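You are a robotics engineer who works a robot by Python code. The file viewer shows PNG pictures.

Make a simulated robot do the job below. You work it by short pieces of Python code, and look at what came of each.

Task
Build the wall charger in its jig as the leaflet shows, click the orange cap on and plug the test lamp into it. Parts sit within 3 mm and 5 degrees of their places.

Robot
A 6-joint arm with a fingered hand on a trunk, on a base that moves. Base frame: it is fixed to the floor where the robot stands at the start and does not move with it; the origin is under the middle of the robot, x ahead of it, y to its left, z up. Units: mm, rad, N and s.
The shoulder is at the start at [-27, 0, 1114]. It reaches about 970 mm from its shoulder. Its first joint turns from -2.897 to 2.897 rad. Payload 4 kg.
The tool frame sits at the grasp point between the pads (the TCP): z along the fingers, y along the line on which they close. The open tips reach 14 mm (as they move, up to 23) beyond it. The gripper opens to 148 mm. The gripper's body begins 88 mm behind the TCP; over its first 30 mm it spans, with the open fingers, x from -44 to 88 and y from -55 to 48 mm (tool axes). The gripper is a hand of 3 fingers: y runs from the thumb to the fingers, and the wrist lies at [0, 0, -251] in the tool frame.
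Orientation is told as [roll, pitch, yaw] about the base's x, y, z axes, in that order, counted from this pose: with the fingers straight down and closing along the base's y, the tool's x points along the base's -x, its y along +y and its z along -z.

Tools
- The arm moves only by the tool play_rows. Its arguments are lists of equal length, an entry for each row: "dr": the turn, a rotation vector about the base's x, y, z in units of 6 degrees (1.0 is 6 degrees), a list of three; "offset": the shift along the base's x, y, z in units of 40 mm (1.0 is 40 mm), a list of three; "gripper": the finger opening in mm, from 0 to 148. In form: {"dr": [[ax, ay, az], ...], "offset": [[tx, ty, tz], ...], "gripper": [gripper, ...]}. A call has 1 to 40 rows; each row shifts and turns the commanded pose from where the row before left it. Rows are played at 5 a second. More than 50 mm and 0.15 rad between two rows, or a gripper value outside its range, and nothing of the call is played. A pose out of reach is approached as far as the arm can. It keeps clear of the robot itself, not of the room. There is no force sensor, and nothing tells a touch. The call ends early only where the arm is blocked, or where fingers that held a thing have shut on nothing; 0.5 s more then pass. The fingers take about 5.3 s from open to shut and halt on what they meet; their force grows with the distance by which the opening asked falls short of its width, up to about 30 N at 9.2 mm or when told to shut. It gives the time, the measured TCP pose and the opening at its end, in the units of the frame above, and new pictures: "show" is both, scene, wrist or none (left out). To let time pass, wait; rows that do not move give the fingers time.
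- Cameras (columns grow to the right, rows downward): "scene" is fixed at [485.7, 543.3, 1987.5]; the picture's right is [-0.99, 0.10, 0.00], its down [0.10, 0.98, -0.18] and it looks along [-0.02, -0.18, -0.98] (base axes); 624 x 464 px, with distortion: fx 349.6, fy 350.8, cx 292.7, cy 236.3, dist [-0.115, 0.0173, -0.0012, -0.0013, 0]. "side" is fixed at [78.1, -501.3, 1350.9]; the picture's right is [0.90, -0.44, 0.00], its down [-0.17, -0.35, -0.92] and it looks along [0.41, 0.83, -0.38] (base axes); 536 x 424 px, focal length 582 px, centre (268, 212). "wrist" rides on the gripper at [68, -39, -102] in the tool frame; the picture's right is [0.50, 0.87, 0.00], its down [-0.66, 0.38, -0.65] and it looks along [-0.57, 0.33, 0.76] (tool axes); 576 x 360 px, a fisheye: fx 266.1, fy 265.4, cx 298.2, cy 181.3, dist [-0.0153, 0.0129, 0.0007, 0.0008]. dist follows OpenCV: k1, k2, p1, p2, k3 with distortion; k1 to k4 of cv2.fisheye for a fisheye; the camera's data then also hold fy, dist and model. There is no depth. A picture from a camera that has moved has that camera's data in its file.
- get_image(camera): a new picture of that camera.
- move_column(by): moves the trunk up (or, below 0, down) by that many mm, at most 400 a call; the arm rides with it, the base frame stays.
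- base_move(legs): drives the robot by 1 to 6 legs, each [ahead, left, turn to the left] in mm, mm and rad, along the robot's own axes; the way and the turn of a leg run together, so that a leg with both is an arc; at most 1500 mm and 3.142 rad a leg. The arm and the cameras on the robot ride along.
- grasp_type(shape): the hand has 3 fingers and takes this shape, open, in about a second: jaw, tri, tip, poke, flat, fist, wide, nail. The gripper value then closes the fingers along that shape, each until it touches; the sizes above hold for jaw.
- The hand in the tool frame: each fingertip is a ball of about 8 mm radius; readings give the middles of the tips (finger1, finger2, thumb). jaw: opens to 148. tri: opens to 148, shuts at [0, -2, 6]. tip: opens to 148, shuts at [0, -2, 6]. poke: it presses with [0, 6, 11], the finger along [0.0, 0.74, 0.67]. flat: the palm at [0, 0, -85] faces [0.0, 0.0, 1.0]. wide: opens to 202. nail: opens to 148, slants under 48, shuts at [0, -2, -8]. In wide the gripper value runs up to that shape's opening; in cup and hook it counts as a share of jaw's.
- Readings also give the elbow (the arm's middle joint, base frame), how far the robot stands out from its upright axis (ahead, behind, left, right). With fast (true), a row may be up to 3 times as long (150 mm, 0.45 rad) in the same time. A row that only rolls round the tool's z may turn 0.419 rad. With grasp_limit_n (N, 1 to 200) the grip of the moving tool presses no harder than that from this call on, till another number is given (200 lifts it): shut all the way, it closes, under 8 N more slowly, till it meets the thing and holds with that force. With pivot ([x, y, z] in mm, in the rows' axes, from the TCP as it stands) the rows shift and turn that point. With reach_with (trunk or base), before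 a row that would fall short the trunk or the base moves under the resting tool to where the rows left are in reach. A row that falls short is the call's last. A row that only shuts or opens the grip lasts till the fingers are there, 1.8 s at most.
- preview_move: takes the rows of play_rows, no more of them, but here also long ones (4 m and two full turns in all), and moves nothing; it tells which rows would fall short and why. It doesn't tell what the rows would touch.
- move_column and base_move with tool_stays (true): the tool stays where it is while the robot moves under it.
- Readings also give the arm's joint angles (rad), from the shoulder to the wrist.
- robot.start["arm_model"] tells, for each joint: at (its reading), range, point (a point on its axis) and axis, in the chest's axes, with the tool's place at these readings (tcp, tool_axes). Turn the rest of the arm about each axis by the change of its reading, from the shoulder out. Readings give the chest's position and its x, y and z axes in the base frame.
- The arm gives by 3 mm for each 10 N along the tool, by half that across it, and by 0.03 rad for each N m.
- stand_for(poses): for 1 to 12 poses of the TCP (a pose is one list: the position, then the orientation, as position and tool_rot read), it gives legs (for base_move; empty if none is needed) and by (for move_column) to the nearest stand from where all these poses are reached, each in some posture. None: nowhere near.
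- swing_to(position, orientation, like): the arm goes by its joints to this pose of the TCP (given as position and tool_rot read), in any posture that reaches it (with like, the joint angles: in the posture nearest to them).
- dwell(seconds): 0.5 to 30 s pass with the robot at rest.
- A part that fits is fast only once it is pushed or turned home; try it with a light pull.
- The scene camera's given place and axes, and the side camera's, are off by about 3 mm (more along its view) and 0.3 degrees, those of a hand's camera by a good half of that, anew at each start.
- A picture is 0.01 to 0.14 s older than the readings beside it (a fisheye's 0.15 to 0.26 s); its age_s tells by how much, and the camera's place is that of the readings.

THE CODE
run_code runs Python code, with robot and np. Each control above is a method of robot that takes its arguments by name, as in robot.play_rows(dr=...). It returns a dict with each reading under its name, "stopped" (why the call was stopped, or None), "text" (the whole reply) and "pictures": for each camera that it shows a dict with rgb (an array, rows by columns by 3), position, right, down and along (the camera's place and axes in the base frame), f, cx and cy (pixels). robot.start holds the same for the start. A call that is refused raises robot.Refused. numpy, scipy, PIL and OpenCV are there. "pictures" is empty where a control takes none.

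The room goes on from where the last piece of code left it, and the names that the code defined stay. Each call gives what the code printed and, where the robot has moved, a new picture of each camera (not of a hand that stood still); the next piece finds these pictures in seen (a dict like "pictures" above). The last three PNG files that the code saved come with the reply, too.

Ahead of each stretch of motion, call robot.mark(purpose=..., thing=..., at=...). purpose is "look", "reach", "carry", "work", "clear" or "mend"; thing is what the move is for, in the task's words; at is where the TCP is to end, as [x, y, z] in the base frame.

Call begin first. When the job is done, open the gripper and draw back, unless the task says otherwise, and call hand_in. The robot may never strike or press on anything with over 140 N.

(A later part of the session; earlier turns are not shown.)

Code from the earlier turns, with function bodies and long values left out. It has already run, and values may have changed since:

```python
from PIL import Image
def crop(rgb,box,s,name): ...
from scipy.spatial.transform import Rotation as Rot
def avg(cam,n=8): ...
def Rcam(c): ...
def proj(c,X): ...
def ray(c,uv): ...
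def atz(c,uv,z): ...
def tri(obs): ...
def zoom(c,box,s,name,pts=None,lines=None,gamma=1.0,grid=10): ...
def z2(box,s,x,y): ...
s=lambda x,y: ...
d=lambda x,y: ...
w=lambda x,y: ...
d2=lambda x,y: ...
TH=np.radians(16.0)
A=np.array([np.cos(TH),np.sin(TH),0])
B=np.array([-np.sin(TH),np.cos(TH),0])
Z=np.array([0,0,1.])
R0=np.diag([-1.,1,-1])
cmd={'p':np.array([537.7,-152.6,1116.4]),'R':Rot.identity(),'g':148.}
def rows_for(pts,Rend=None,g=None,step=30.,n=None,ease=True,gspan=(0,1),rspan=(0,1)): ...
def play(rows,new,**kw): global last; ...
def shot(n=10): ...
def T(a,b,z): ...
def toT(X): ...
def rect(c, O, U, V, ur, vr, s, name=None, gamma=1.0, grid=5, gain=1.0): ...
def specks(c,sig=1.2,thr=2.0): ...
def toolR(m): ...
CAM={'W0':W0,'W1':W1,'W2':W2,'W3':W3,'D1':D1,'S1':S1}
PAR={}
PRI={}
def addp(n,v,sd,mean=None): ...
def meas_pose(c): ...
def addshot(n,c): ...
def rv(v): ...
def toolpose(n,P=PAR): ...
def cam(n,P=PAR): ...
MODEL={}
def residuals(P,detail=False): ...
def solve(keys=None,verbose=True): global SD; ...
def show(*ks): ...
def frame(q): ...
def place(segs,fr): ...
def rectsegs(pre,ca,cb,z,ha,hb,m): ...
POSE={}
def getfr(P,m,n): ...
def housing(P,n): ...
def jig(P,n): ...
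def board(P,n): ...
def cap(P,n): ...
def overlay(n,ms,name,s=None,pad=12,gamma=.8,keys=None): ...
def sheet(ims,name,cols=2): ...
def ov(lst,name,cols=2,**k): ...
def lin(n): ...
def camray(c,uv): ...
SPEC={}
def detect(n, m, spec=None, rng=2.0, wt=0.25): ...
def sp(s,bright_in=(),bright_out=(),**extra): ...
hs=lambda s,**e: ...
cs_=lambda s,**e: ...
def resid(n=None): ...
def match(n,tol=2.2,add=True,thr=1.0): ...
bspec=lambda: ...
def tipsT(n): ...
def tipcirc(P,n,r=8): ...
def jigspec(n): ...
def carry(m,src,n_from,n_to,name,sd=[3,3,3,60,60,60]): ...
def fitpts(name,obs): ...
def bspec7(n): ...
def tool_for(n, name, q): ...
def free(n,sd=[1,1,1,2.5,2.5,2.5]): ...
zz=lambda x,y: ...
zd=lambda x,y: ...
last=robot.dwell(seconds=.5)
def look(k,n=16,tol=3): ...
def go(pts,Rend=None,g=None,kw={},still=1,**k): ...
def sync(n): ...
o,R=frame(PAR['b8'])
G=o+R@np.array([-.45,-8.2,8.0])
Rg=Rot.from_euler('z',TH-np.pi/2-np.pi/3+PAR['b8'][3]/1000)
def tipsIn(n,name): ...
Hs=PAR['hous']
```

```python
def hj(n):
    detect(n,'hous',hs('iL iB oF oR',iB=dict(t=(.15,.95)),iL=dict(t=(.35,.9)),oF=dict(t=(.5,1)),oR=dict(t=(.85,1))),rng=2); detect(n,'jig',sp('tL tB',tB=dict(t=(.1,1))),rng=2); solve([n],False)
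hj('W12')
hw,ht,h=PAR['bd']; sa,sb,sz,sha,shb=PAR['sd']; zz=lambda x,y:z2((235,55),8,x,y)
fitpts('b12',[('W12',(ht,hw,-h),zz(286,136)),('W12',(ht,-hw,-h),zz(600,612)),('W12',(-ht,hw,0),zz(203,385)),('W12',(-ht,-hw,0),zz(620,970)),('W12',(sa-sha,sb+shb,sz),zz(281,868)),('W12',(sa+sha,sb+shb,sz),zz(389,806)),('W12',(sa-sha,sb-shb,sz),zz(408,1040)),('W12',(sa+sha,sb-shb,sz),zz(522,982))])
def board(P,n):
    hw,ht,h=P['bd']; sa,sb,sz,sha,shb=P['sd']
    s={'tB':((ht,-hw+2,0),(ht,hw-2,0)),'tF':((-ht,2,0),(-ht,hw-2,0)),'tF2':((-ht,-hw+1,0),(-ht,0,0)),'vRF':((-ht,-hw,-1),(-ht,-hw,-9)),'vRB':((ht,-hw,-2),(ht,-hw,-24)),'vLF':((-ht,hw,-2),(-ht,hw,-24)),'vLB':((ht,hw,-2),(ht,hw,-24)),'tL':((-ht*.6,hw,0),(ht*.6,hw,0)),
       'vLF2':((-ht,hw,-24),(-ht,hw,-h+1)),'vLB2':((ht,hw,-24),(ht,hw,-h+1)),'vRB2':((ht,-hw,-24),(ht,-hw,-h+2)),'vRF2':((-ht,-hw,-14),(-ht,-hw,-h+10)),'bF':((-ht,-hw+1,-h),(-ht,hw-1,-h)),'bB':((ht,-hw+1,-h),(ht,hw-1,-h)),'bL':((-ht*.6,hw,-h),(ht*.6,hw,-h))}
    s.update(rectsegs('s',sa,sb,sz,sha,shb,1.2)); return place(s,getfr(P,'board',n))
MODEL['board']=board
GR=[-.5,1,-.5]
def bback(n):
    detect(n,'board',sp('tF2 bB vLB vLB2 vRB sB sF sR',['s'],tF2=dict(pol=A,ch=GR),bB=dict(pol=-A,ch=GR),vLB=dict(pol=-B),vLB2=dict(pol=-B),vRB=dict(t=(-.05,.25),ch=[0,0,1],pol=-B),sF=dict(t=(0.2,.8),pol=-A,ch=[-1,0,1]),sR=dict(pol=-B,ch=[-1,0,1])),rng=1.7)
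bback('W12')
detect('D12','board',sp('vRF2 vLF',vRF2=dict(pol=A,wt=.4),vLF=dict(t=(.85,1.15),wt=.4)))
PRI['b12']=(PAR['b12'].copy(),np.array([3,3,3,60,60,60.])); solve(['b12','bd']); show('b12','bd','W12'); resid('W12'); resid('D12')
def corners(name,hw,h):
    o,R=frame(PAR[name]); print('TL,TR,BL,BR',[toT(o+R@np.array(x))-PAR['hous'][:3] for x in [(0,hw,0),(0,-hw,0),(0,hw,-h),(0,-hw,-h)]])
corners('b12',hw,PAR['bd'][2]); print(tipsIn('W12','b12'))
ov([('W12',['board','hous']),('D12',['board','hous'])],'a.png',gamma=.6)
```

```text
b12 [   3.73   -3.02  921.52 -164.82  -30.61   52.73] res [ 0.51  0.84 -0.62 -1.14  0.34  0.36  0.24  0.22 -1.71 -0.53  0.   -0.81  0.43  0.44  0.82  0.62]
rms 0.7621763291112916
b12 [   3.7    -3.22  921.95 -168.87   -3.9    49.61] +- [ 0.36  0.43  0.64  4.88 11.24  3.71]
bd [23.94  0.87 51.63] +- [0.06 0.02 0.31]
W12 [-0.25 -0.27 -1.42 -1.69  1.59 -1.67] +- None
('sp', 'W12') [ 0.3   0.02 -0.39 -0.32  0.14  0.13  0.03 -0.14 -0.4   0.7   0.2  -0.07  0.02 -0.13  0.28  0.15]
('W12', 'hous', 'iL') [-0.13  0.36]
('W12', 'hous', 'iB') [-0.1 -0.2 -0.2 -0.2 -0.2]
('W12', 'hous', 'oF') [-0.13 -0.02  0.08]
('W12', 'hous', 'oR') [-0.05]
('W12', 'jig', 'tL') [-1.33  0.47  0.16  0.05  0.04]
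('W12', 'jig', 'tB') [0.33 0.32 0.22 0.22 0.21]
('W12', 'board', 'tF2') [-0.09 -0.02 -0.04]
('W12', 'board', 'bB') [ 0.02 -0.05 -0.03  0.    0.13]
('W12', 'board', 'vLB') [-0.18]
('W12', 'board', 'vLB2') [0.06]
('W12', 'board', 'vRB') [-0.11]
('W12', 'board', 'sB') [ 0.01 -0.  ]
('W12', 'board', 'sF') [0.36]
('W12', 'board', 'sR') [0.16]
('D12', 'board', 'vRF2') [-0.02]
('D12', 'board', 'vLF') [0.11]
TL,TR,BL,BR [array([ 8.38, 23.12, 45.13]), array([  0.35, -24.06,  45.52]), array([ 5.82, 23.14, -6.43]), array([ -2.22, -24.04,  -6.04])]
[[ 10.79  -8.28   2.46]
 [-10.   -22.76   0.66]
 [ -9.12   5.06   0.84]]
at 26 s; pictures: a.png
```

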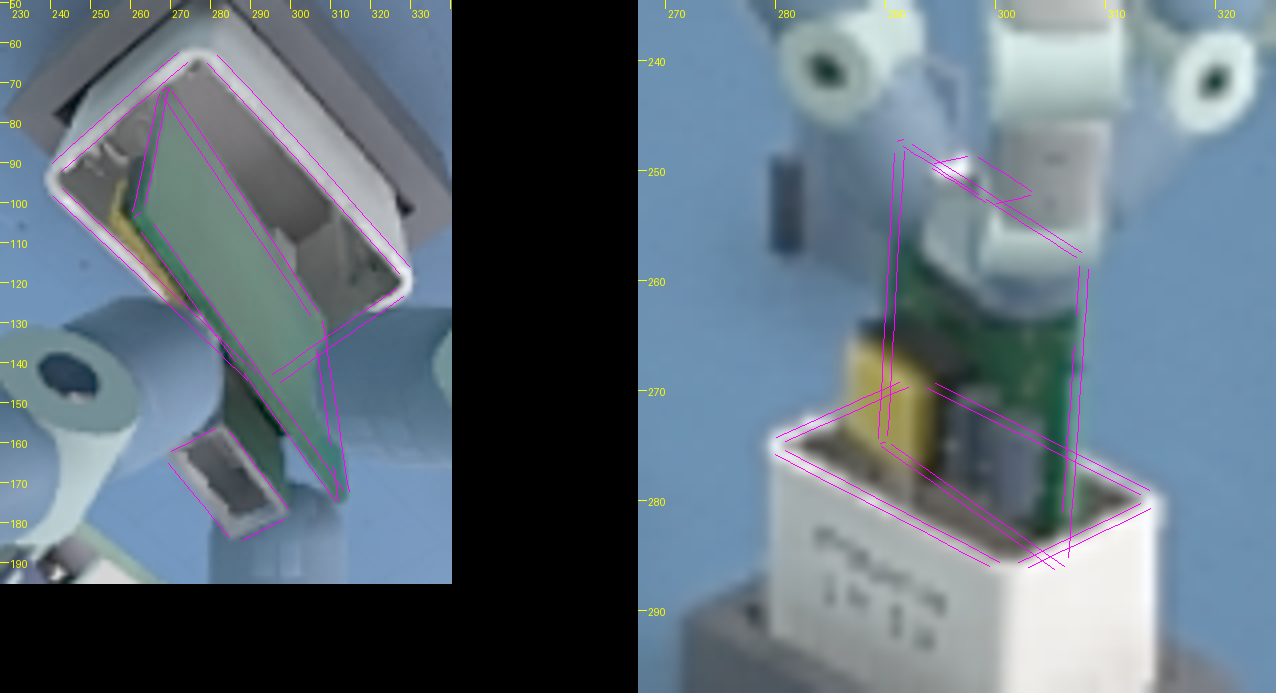

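```python
sync('W12'); Hs=PAR['hous']
p2,R2=tool_for('W12','b12',[Hs[0]+8.05+2.56,Hs[1],PAR['b12'][2]+.3,3,-2,49.6]); print(toT(p2),R2.as_euler('xyz'))
robot.mark(purpose="mend",thing="circuit board",at=p2.tolist())
go([p2],R2,n=5)
look(13); hj('W13'); carry('board','b12','W12','W13','b13'); print(PAR['b13'])
ov([('W13',['board','hous']),('D13',['board','hous'])],'a.png',gamma=.6)
zoom(CAM['W13'],(235,55,360,195),8,'b.png',gamma=.6)
```

```text
[  8.27 -11.58 929.19] [-0.    0.   -2.34]
t 27.3 stopped None cmd [510.65 239.15 929.19] meas-cmd [0.85 0.55 2.71] rot [-0.008, 0.004, -2.337] cmdrot [-0.003, 0.001, -2.339] gap 17.6 tips [[9.8, 6.1, 4.5], [-14.4, 8.6, 5.1], [-0.7, -16.3, 5.4]]
W13 matched 7
W13 tool [  8.92 -11.91 930.22] cmd [  8.27 -11.58 929.19] [-0.08 -1.18 -1.24 -0.91  1.26 -1.95]
[ 10.45  -2.67 922.85   5.26  -0.07  54.05]
at 27 s; pictures: scene, wrist, side, a.png, b.png
```

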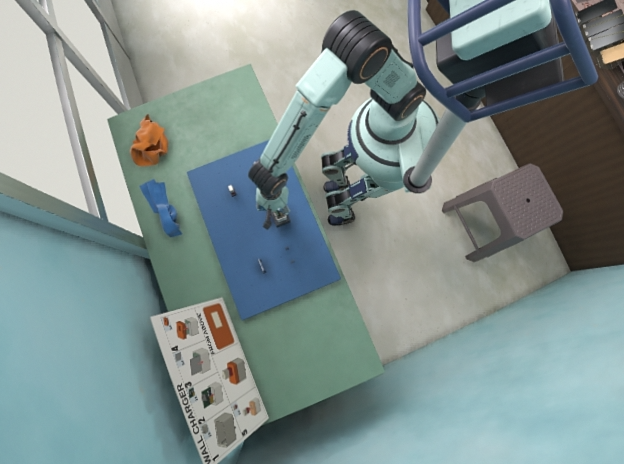

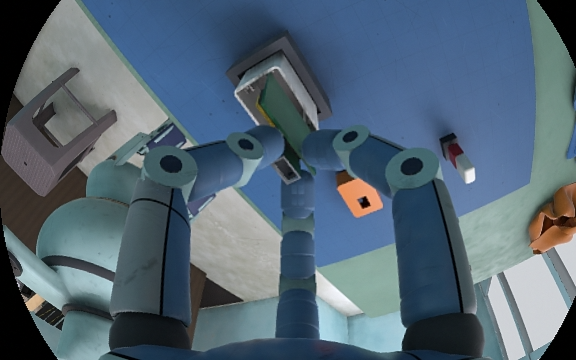

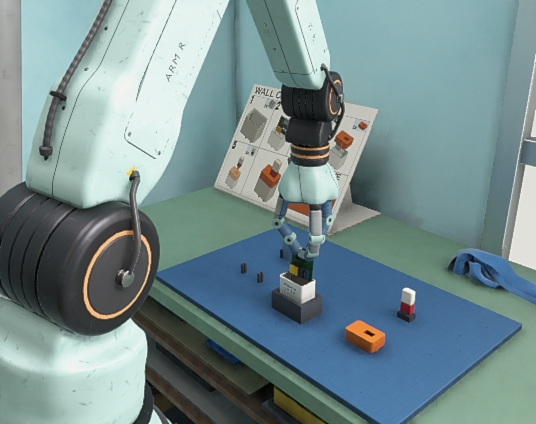

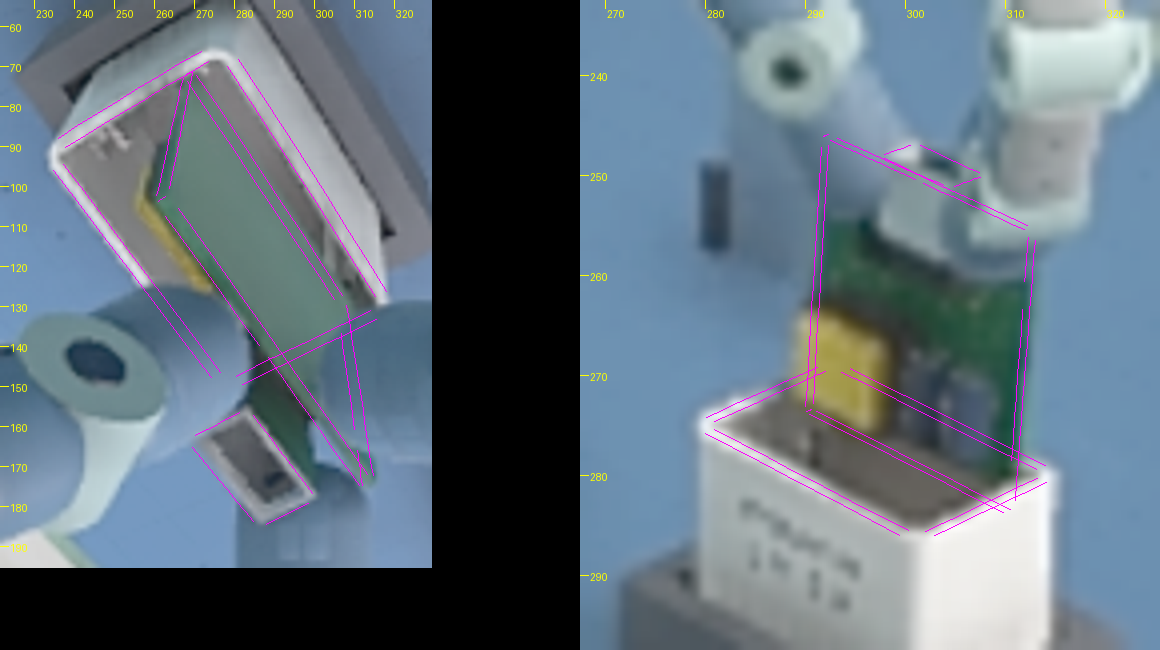

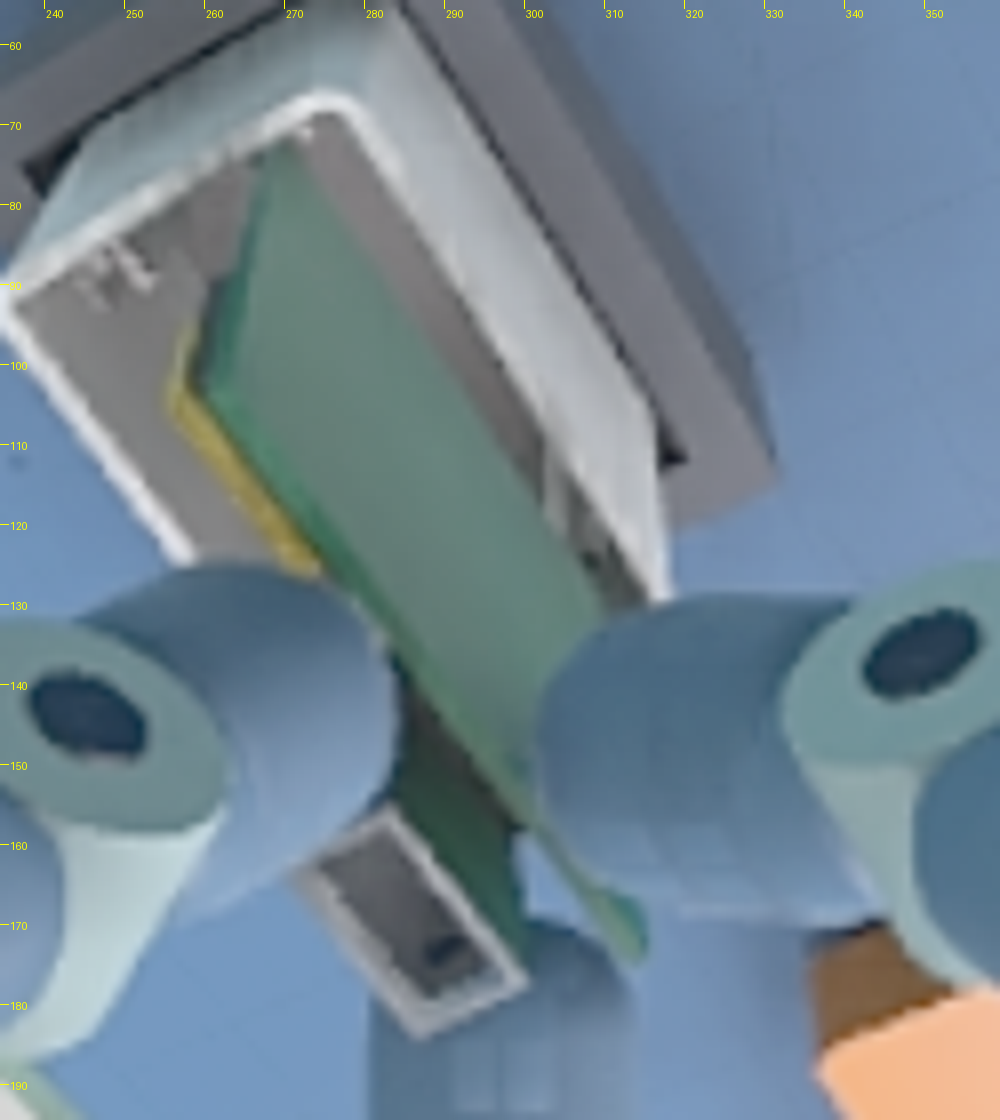

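```python
detect('W13','board',sp('tF2 bB vLB vLB2 sB sF sR',['s'],tF2=dict(pol=A,ch=GR,t=(.3,1)),bB=dict(pol=-A,ch=GR),vLB=dict(pol=-B),vLB2=dict(pol=-B),sF=dict(t=(0.2,.8),pol=-A,ch=[-1,0,1]),sR=dict(pol=-B,ch=[-1,0,1])),rng=1.7)
detect('D13','board',sp('vRB2 vLF',vRB2=dict(pol=A,ch=[0,0,1],wt=.4,t=(0,.6)),vLF=dict(t=(.85,1.15),wt=.4)))
PRI['b13']=(PAR['b13'].copy(),np.array([1,1,.7,30,15,30.])); solve(['b13']); show('b13'); resid('W13'); resid('D13'); corners('b13',hw,PAR['bd'][2])
```

```text
rms 0.848688838455317
b13 [ 10.86  -2.66 923.38  17.34   5.65  52.25] +- [ 0.2   0.33  0.45  5.54 12.96  2.44]
('sp', 'W13') [ 0.3   0.02  0.05 -0.3   0.05  0.22 -0.67  0.78  0.07 -0.11  0.02 -0.08  0.1   0.24]
('W13', 'hous', 'iL') [-0.02 -0.13]
('W13', 'hous', 'iB') [-0.13 -0.23 -0.04 -0.04 -0.04]
('W13', 'hous', 'oF') [-0.    0.01  0.11]
('W13', 'hous', 'oR') [1.14]
('W13', 'jig', 'tL') [-1.95  0.25  0.14  0.13  0.01]
('W13', 'jig', 'tB') [ 0.2   0.09  0.09  0.08 -0.03]
('W13', 'board', 'tF2') [-0.21  0.08]
('W13', 'board', 'bB') [-0.08 -0.22  0.15  0.03  0.21]
('W13', 'board', 'vLB') [-0.34]
('W13', 'board', 'sB') [-0.05 -0.07]
('W13', 'board', 'sF') [0.54]
('W13', 'board', 'sR') [0.24]
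('D13', 'board', 'vRB2') [0.07]
('D13', 'board', 'vLF') [-0.25]
TL,TR,BL,BR [array([11.11, 24.02, 46.91]), array([ 11.93, -23.83,  46.62]), array([ 8.41, 24.29, -4.65]), array([  9.23, -23.57,  -4.94])]
at 27 s; pictures: none, as the robot has not moved
```

```python
sync('W13'); p=cmd['p']-.7*A-.3*B
robot.mark(purpose="carry",thing="circuit board",at=(p-38*Z-2.5*A).tolist())
go([p-2*Z,p-13*Z-.3*A],Rot.from_rotvec([0,0,-.01])*cmd['R'],n=6,rspan=(0,.25))
look(14); hj('W14'); carry('board','b13','W13','W14','b14',[1,1,1.5,30,15,30]); print(PAR['b14'])
detect('W14','board',dict(SPEC['W13','board']),rng=1.7); detect('D14','board',sp('vRB vLF',vRB=dict(pol=A,ch=[0,0,1],wt=.4,t=(.5,1)),vLF=dict(t=(.85,1.15),wt=.4)))
solve(['b14']); show('b14'); corners('b14',hw,PAR['bd'][2])
ov([('W14',['board','hous']),('D14',['board','hous'])],'a.png',gamma=.6)
zoom(CAM['W14'],(235,55,360,195),8,'b.png',gamma=.6)
```

```text
t 28.9 stopped None cmd [510.28 238.8  916.79] meas-cmd [-0.38  0.2   1.41] rot [-0.008, 0.0, -2.346] cmdrot [-0.007, -0.001, -2.347] gap 17.6 tips [[8.9, 4.1, 4.3], [-14.4, 8.6, 5.1], [-0.7, -16.3, 5.4]]
W14 matched 6
W14 tool [  8.09 -12.78 917.85] cmd [  7.83 -11.82 916.79] [-0.03 -0.85  0.36 -1.5   1.21 -0.6 ]
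[  9.99  -3.73 911.1    8.93   5.89  52.46]
rms 0.8854372387065049
b14 [ 10.09  -3.43 911.39  16.49  13.35  68.25] +- [ 0.27  0.4   0.58  6.64 13.89  2.62]
TL,TR,BL,BR [array([10.37, 23.25, 35.1 ]), array([ 11.14, -24.6 ,  34.44]), array([  6.85,  23.91, -16.4 ]), array([  7.61, -23.94, -17.07])]
at 29 s; pictures: scene, wrist, side, a.png, b.png
```

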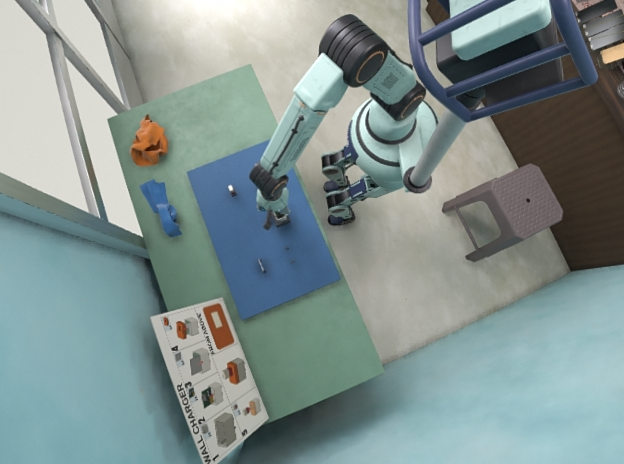

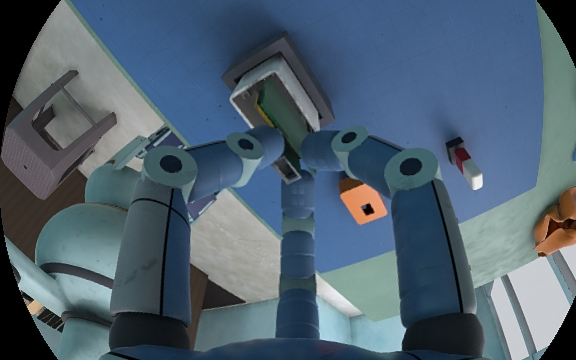

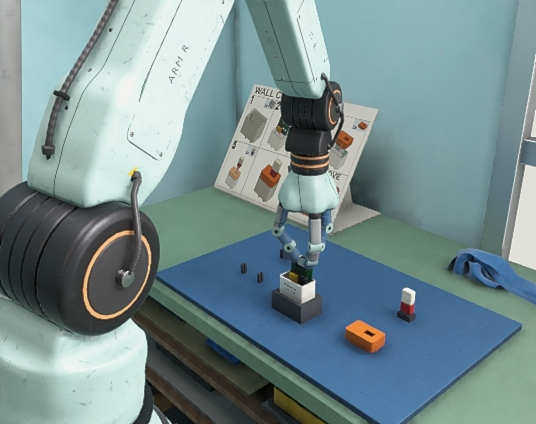

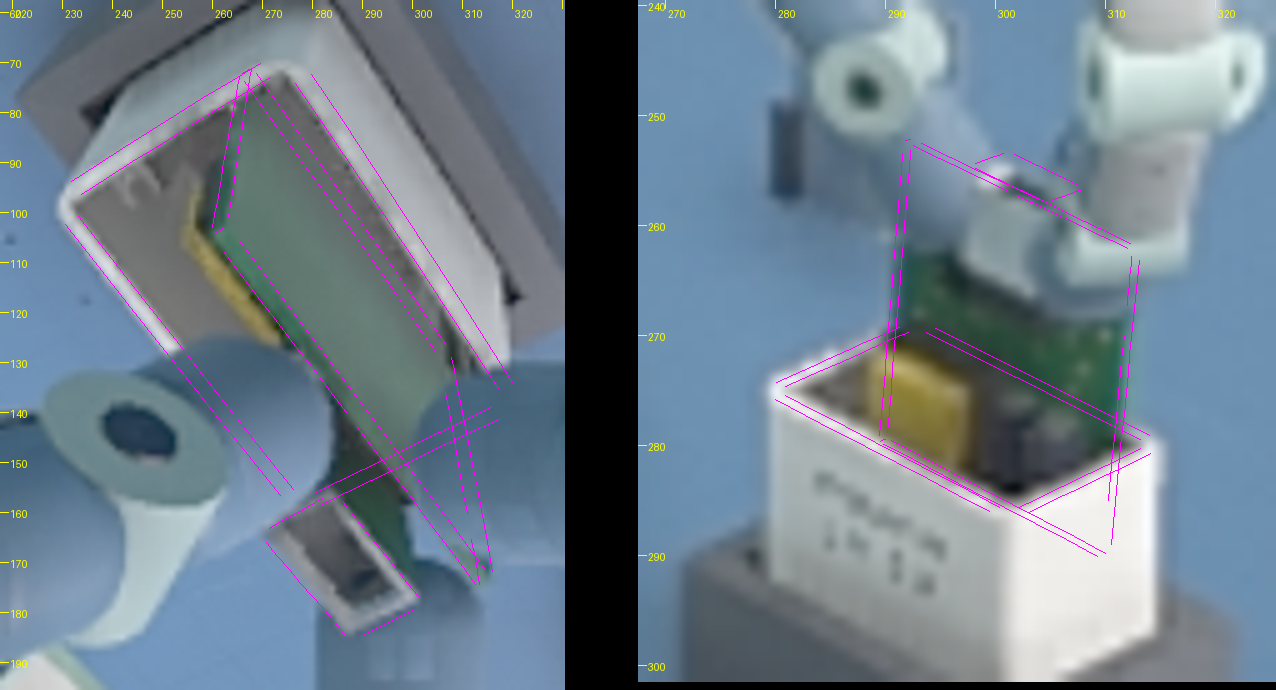

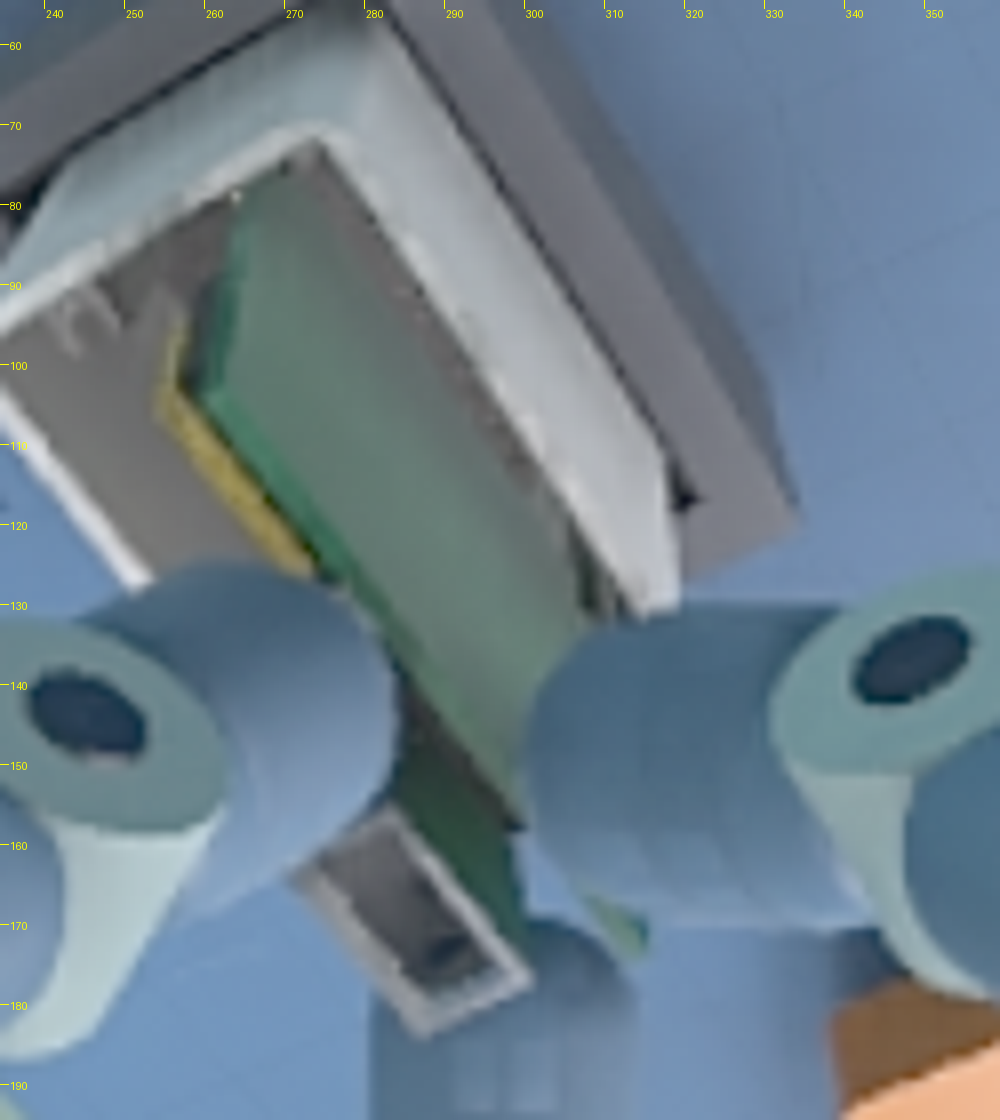

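```python
sync('W14'); p=cmd['p']
robot.mark(purpose="work",thing="circuit board",at=(p-29*Z-2.6*A+.6*B).tolist())
go([p-12*Z-2*A+.6*B,p-29*Z-2.6*A+.6*B],n=8)
look(15); hj('W15'); carry('board','b14','W14','W15','b15',[1,1,3,30,15,20]); PAR['b15'][5]=5; PRI['b15'][0][5]=5; print(PAR['b15'])
ov([('W15',['board','hous']),('D15',['board','hous'])],'a.png',gamma=.6)
zoom(CAM['W15'],(215,65,360,195),8,'b.png',gamma=.6)
```

```text
t 31.2 stopped None cmd [507.89 237.95 888.5 ] meas-cmd [ 1.11 -0.25  2.2 ] rot [-0.008, 0.0, -2.346] cmdrot [-0.007, -0.002, -2.345] gap 16.3 tips [[9.1, 4.4, 2.9], [-13.4, 7.8, 4.9], [-0.1, -15.8, 6.4]]
W15 matched 4
W15 tool [  5.32 -11.95 889.99] cmd [  5.29 -11.97 888.5 ] [-0.28 -0.77 -0.48  0.12 -0.11 -0.57]
[  7.67  -2.63 884.19  16.02  16.89   5.  ]
at 31 s; pictures: scene, wrist, side, a.png, b.png
```

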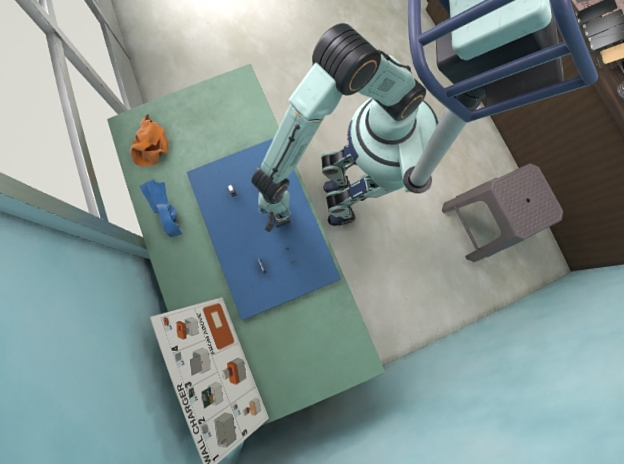

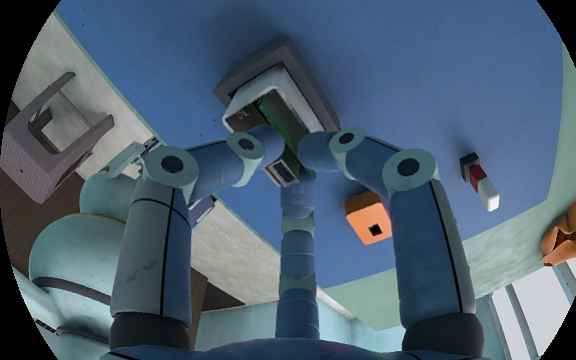

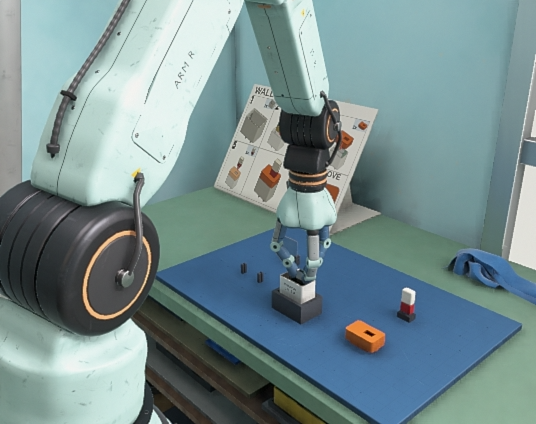

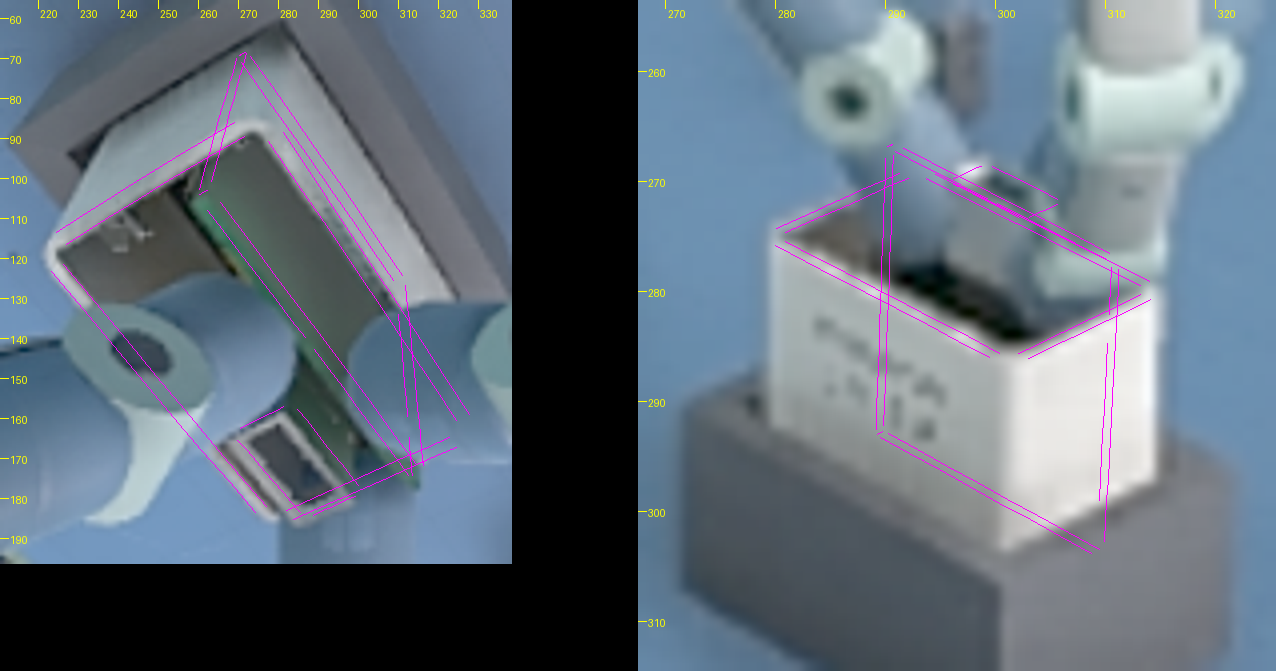

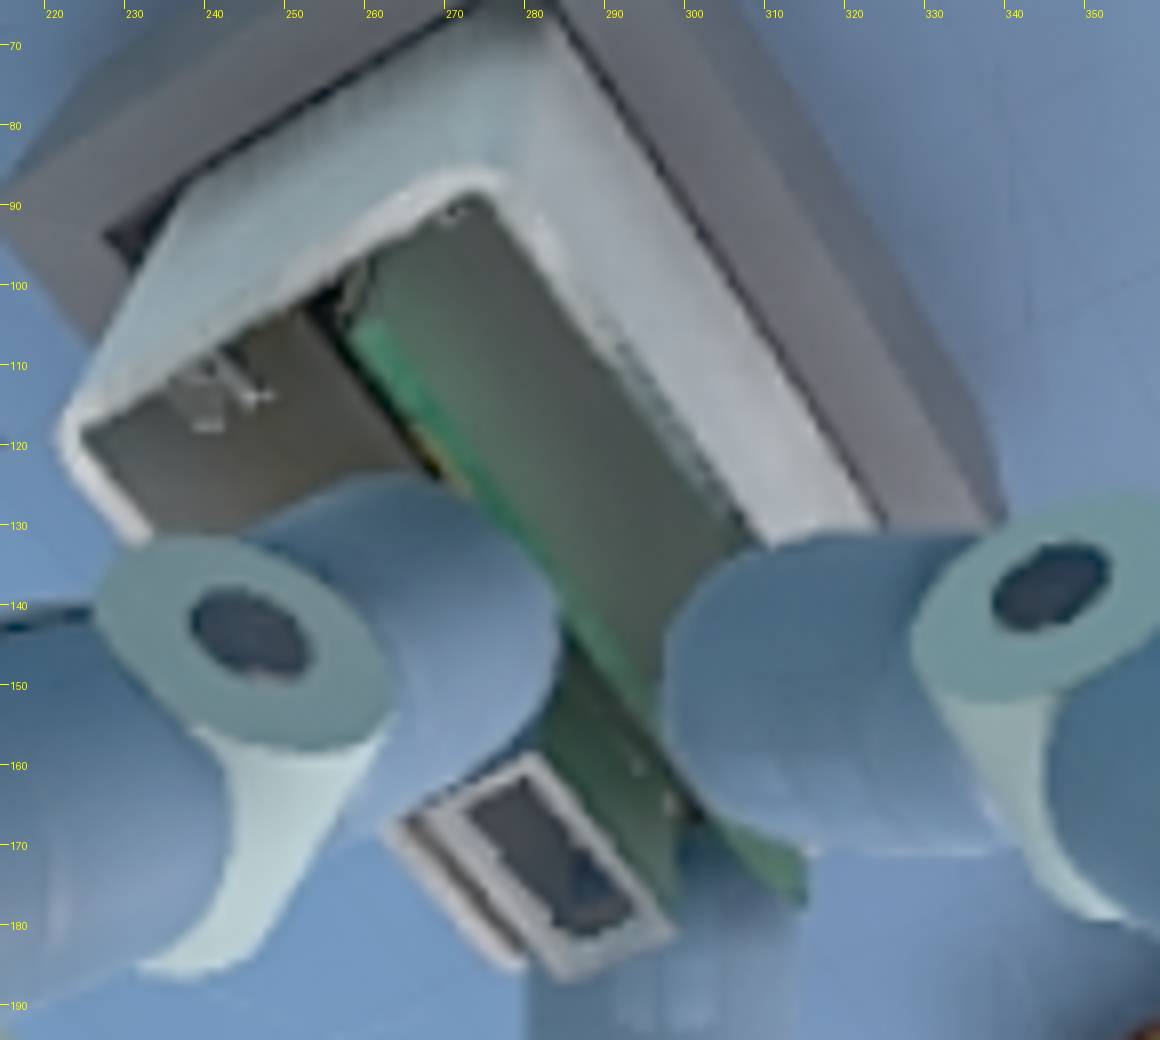

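```python
PAR['b15'][:]=[7.3,-2.75,885.3,3,0,0]; PRI['b15']=(PAR['b15'].copy(),np.array([1,.4,2,30,8,15.]))
detect('W15','board',sp('tF2 tF sB sL sR',['s'],tF2=dict(pol=A,t=(.6,1)),tF=dict(pol=A,t=(.6,1)),sL=dict(t=(.5,1))),rng=1.7); solve(['b15']); show('b15'); corners('b15',hw,51)
def plate(P,n):
    hw,ht,h=P['pd']
    s={'tB':((ht,-hw+1,0),(ht,hw-1,0)),'tF':((-ht,-hw+1,0),(-ht,hw-1,0)),'bF':((-ht,-hw+1,-h),(-ht,hw-1,-h)),'bB':((ht,-hw+1,-h),(ht,hw-1,-h))}
    for k,a,b in [('LF',-ht,hw),('LB',ht,hw),('RF',-ht,-hw),('RB',ht,-hw)]: s['v'+k]=((a,b,-1),(a,b,-h+1))
    return place(s,getfr(P,'plate',n))
MODEL['plate']=plate
addp('plate',[119,138,862,0,0,0],[10,10,10,60,4,20]); addp('pd',[21.5,.5,49],[3,.2,4])
ov([('W7',['plate']),('W8',['plate']),('D1',['plate']),('S1',['plate'])],'a.png',gamma=.8)
```

```text
rms 0.9270215500123059
b15 [  6.88  -2.79 885.44   1.49   2.48  -7.2 ] +- [ 0.28  0.34  0.54 18.22  7.29 12.94]
TL,TR,BL,BR [array([ 7.51, 23.9 ,  8.88]), array([  7.58, -23.96,   8.76]), array([  7.88,  24.02, -42.12]), array([  7.95, -23.84, -42.24])]
at 31 s; pictures: a.png
```

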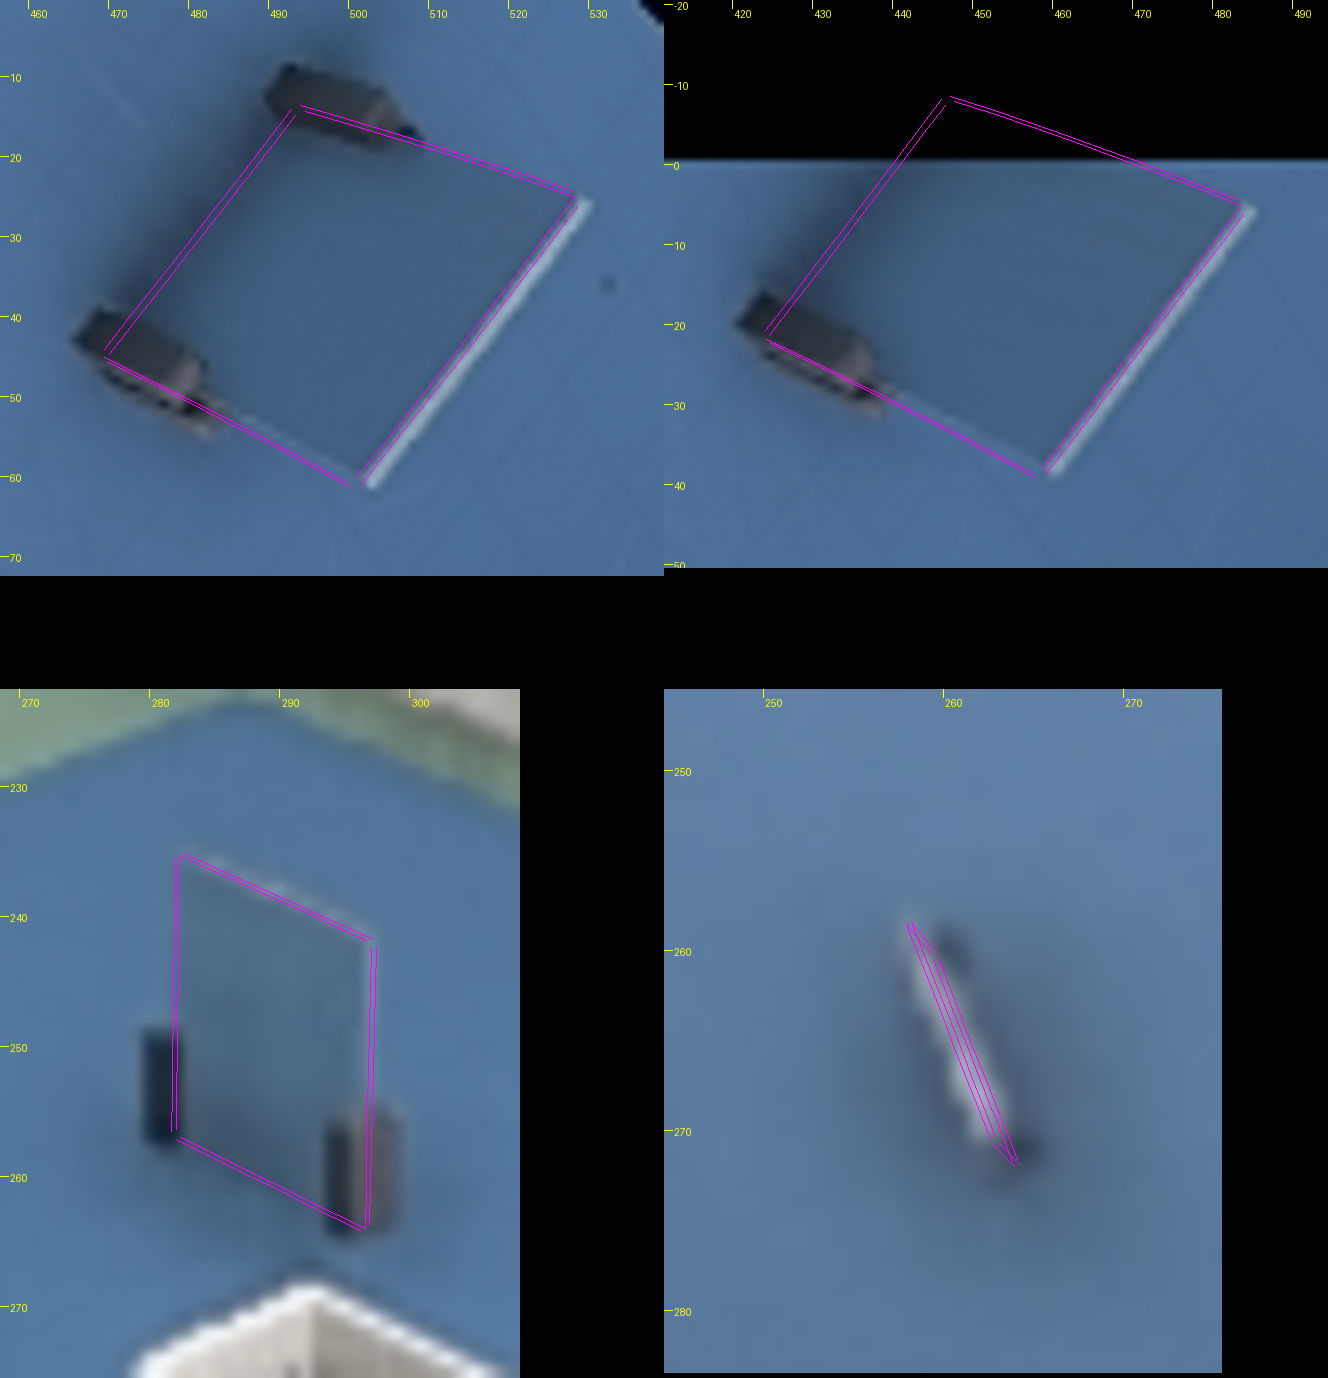

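```python
PAR['plate'][:3]=[119.6,138.5,862.4]
for n in ('W7','W8'): detect(n,'plate',sp('tF tB',['t']),rng=1.5)
sync('W15'); p=cmd['p'].copy()
robot.mark(purpose="clear",thing="circuit board",at=(p+35*Z).tolist())
go([p+1.5*Z],g=30,n=2,still=1)
R60=Rot.from_euler('z',TH-np.pi/2-np.pi/3+.002)
G=T(119.6-2.4,138.5+9,862.4-8+6)
robot.mark(purpose="reach",thing="metal plate",at=G.tolist())
go([p+45*Z,G+62*Z,G+24*Z],R60,g=30,n=11)
look(16)
ov([('W16',['plate']),('D16',['plate']),('W16',['hous']),('D16',['hous'])],'a.png',gamma=.8)
```

```text
t 32.8 stopped None cmd [508.   238.17 891.77] meas-cmd [ 1.   -0.37 -0.97] rot [-0.008, 0.0, -2.346] cmdrot [-0.01, 0.0, -2.346] gap 30.1 tips [[20.1, 11.1, 6.2], [-21.5, 11.9, 6.6], [-0.3, -23.4, 5.6]]
t 35.4 stopped None cmd [571.5  422.09 884.4 ] meas-cmd [ 1.2   2.11 -1.4 ] rot [0.001, 0.002, -2.338] cmdrot [0.0, 0.0, -2.337] gap 28.7 tips [[20.1, 11.1, 6.2], [-20.6, 11.2, 5.4], [-0.3, -23.4, 5.6]]
W16 matched 8
W16 tool [118.91 149.78 884.45] cmd [117.2 147.5 884.4] [0.2  0.15 1.89 0.05 1.11 0.42]
at 35 s; pictures: scene, wrist, side, a.png
```

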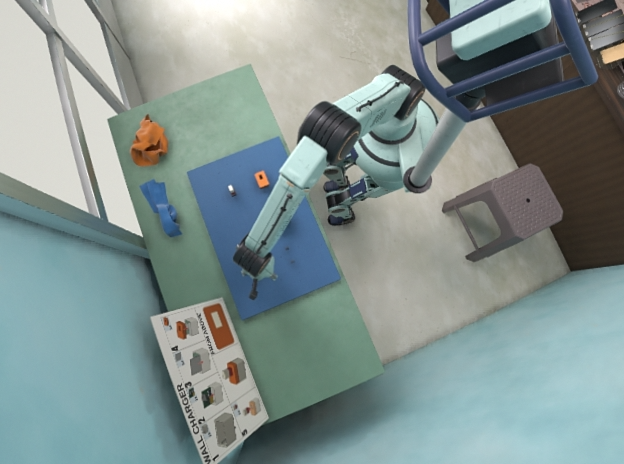

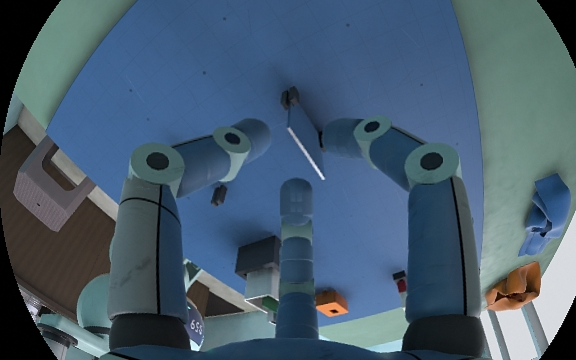

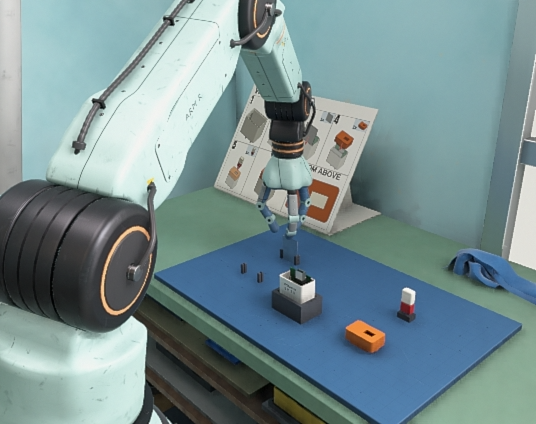

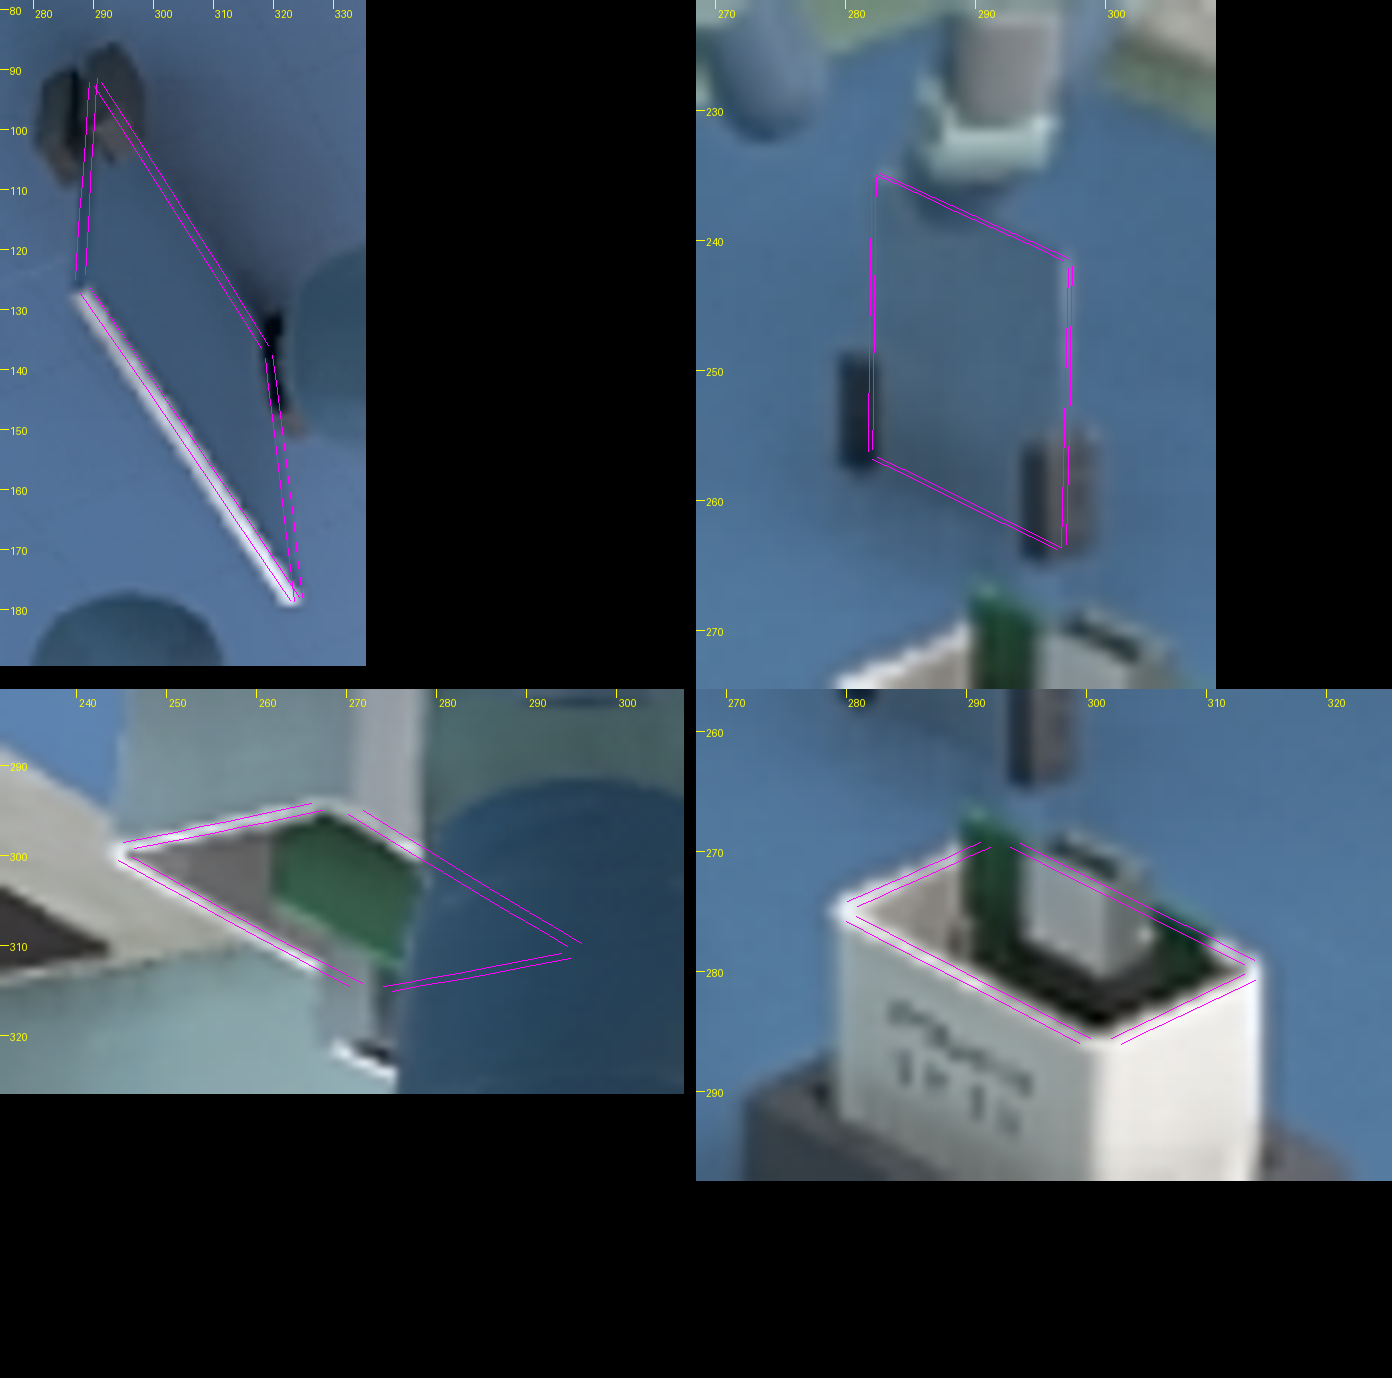

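```python
def plate(P,n):
    hw,ht,h=P['pd']
    s={'tB':((ht,-hw+1,0),(ht,hw-1,0)),'tF':((-ht,-hw+1,0),(-ht,hw-1,0)),'bF':((-ht,-hw+1,-h),(-ht,hw-1,-h)),'bB':((ht,-hw+1,-h),(ht,hw-1,-h)),'tL':((-.3,hw,0),(.3,hw,0)),'tR':((-.3,-hw,0),(.3,-hw,0))}
    for k,a,b in [('LF',-ht,hw),('LB',ht,hw),('RF',-ht,-hw),('RB',ht,-hw)]: s['v'+k]=((a,b,-1),(a,b,-h+1))
    return place(s,getfr(P,'plate',n))
MODEL['plate']=plate
PAR['pd'][1]=.8; PRI['pd'][0][1]=.8
for n in ('W7','W8','W16'): detect(n,'plate',sp('tF tB tL tR',['t']),rng=1.7)
detect('W16','hous',hs('oL iL oF iF',oF=dict(t=(.3,1)),iF=dict(t=(.3,1))),rng=1.5)
detect('D1','plate',sp('tF tB vRF vRB',['t'],vRF=dict(pol=A,t=(0,.5),wt=1),vRB=dict(pol=-A,t=(0,.5),wt=1),tF=dict(wt=1),tB=dict(wt=1)),rng=1.7)
solve(['plate','pd','W16']); show('plate','pd','W16'); resid('plate')
sync('W16'); o,R=frame(PAR['plate']); G=o+R@np.array([-2.4,9,-2.]); print(toT(G),toT(cmd['p']))
R60=Rot.from_euler('z',TH-np.pi/2-np.pi/3+PAR['plate'][3]/1000)
robot.mark(purpose="reach",thing="metal plate",at=G.tolist())
go([G+12*Z,G],R60,g=20,n=5,still=0)
go([G],g=0,n=3,still=2,kw=dict(grasp_limit_n=5))
look(17); print(tipsIn('W17','plate'))
ov([('W17',['plate','tips']),('D17',['plate','tips'])],'a.png',gamma=.7)
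```

```text
rms 0.9186947822133363
plate [119.32 138.63 862.86   4.47   0.33  -7.91] +- [ 0.1   0.13  0.12  3.75  3.4  19.4 ]
pd [20.92  0.86 49.  ] +- [0.13 0.04 4.  ]
W16 [0.19 0.09 1.81 0.54 0.73 0.67] +- [0.14 0.11 0.18 1.18 1.34 0.69]
('W7', 'plate', 'tF') [-0.02  0.02  0.06  0.09]
('W7', 'plate', 'tB') [0.15 0.19 0.23]
('W7', 'plate', 'tL') [0.12]
('W7', 'plate', 'tR') [0.02]
('W8', 'plate', 'tF') [-0.34 -0.3  -0.34]
('W8', 'plate', 'tB') [0.1  0.05 0.  ]
('W8', 'plate', 'tL') [-0.13]
('W8', 'plate', 'tR') [-0.03]
('W16', 'plate', 'tF') [ 0.09 -0.03  0.05  0.03  0.12]
('W16', 'plate', 'tB') [-0.09 -0.02  0.05 -0.07 -0.18]
('W16', 'plate', 'tR') [-0.]
('D1', 'plate', 'tF') [-0.15]
('D1', 'plate', 'tB') [0.14]
('D1', 'plate', 'vRF') [0.07]
('D1', 'plate', 'vRB') [-0.14]
[116.89 147.62 860.85] [118.89 149.73 884.38]
t 36.9 stopped None cmd [571.18 422.12 860.85] meas-cmd [-0.98 -3.62 -1.15] rot [0.001, 0.004, -2.338] cmdrot [0.0, 0.0, -2.334] gap 18.3 tips [[15.9, 9.2, 6.0], [-16.5, 9.4, 5.6], [0.5, -18.1, 5.9]]
t 38.9 stopped None cmd [571.18 422.12 860.85] meas-cmd [-0.98 -3.52 -1.15] rot [0.001, 0.004, -2.338] cmdrot [0.0, 0.0, -2.334] gap 6.3 tips [[7.8, 4.9, 4.8], [-7.7, 3.9, 3.7], [0.5, -9.5, 5.1]]
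W17 matched 7
W17 tool [115.95 146.16 859.4 ] cmd [116.89 147.62 860.85] [-0.31  0.75 -0.01  0.66  0.61  0.08]
[[ 5.81  7.19 -8.28]
 [-8.12  0.34 -7.13]
 [-7.69 16.05 -8.49]]
at 39 s; pictures: scene, wrist, side, a.png
```

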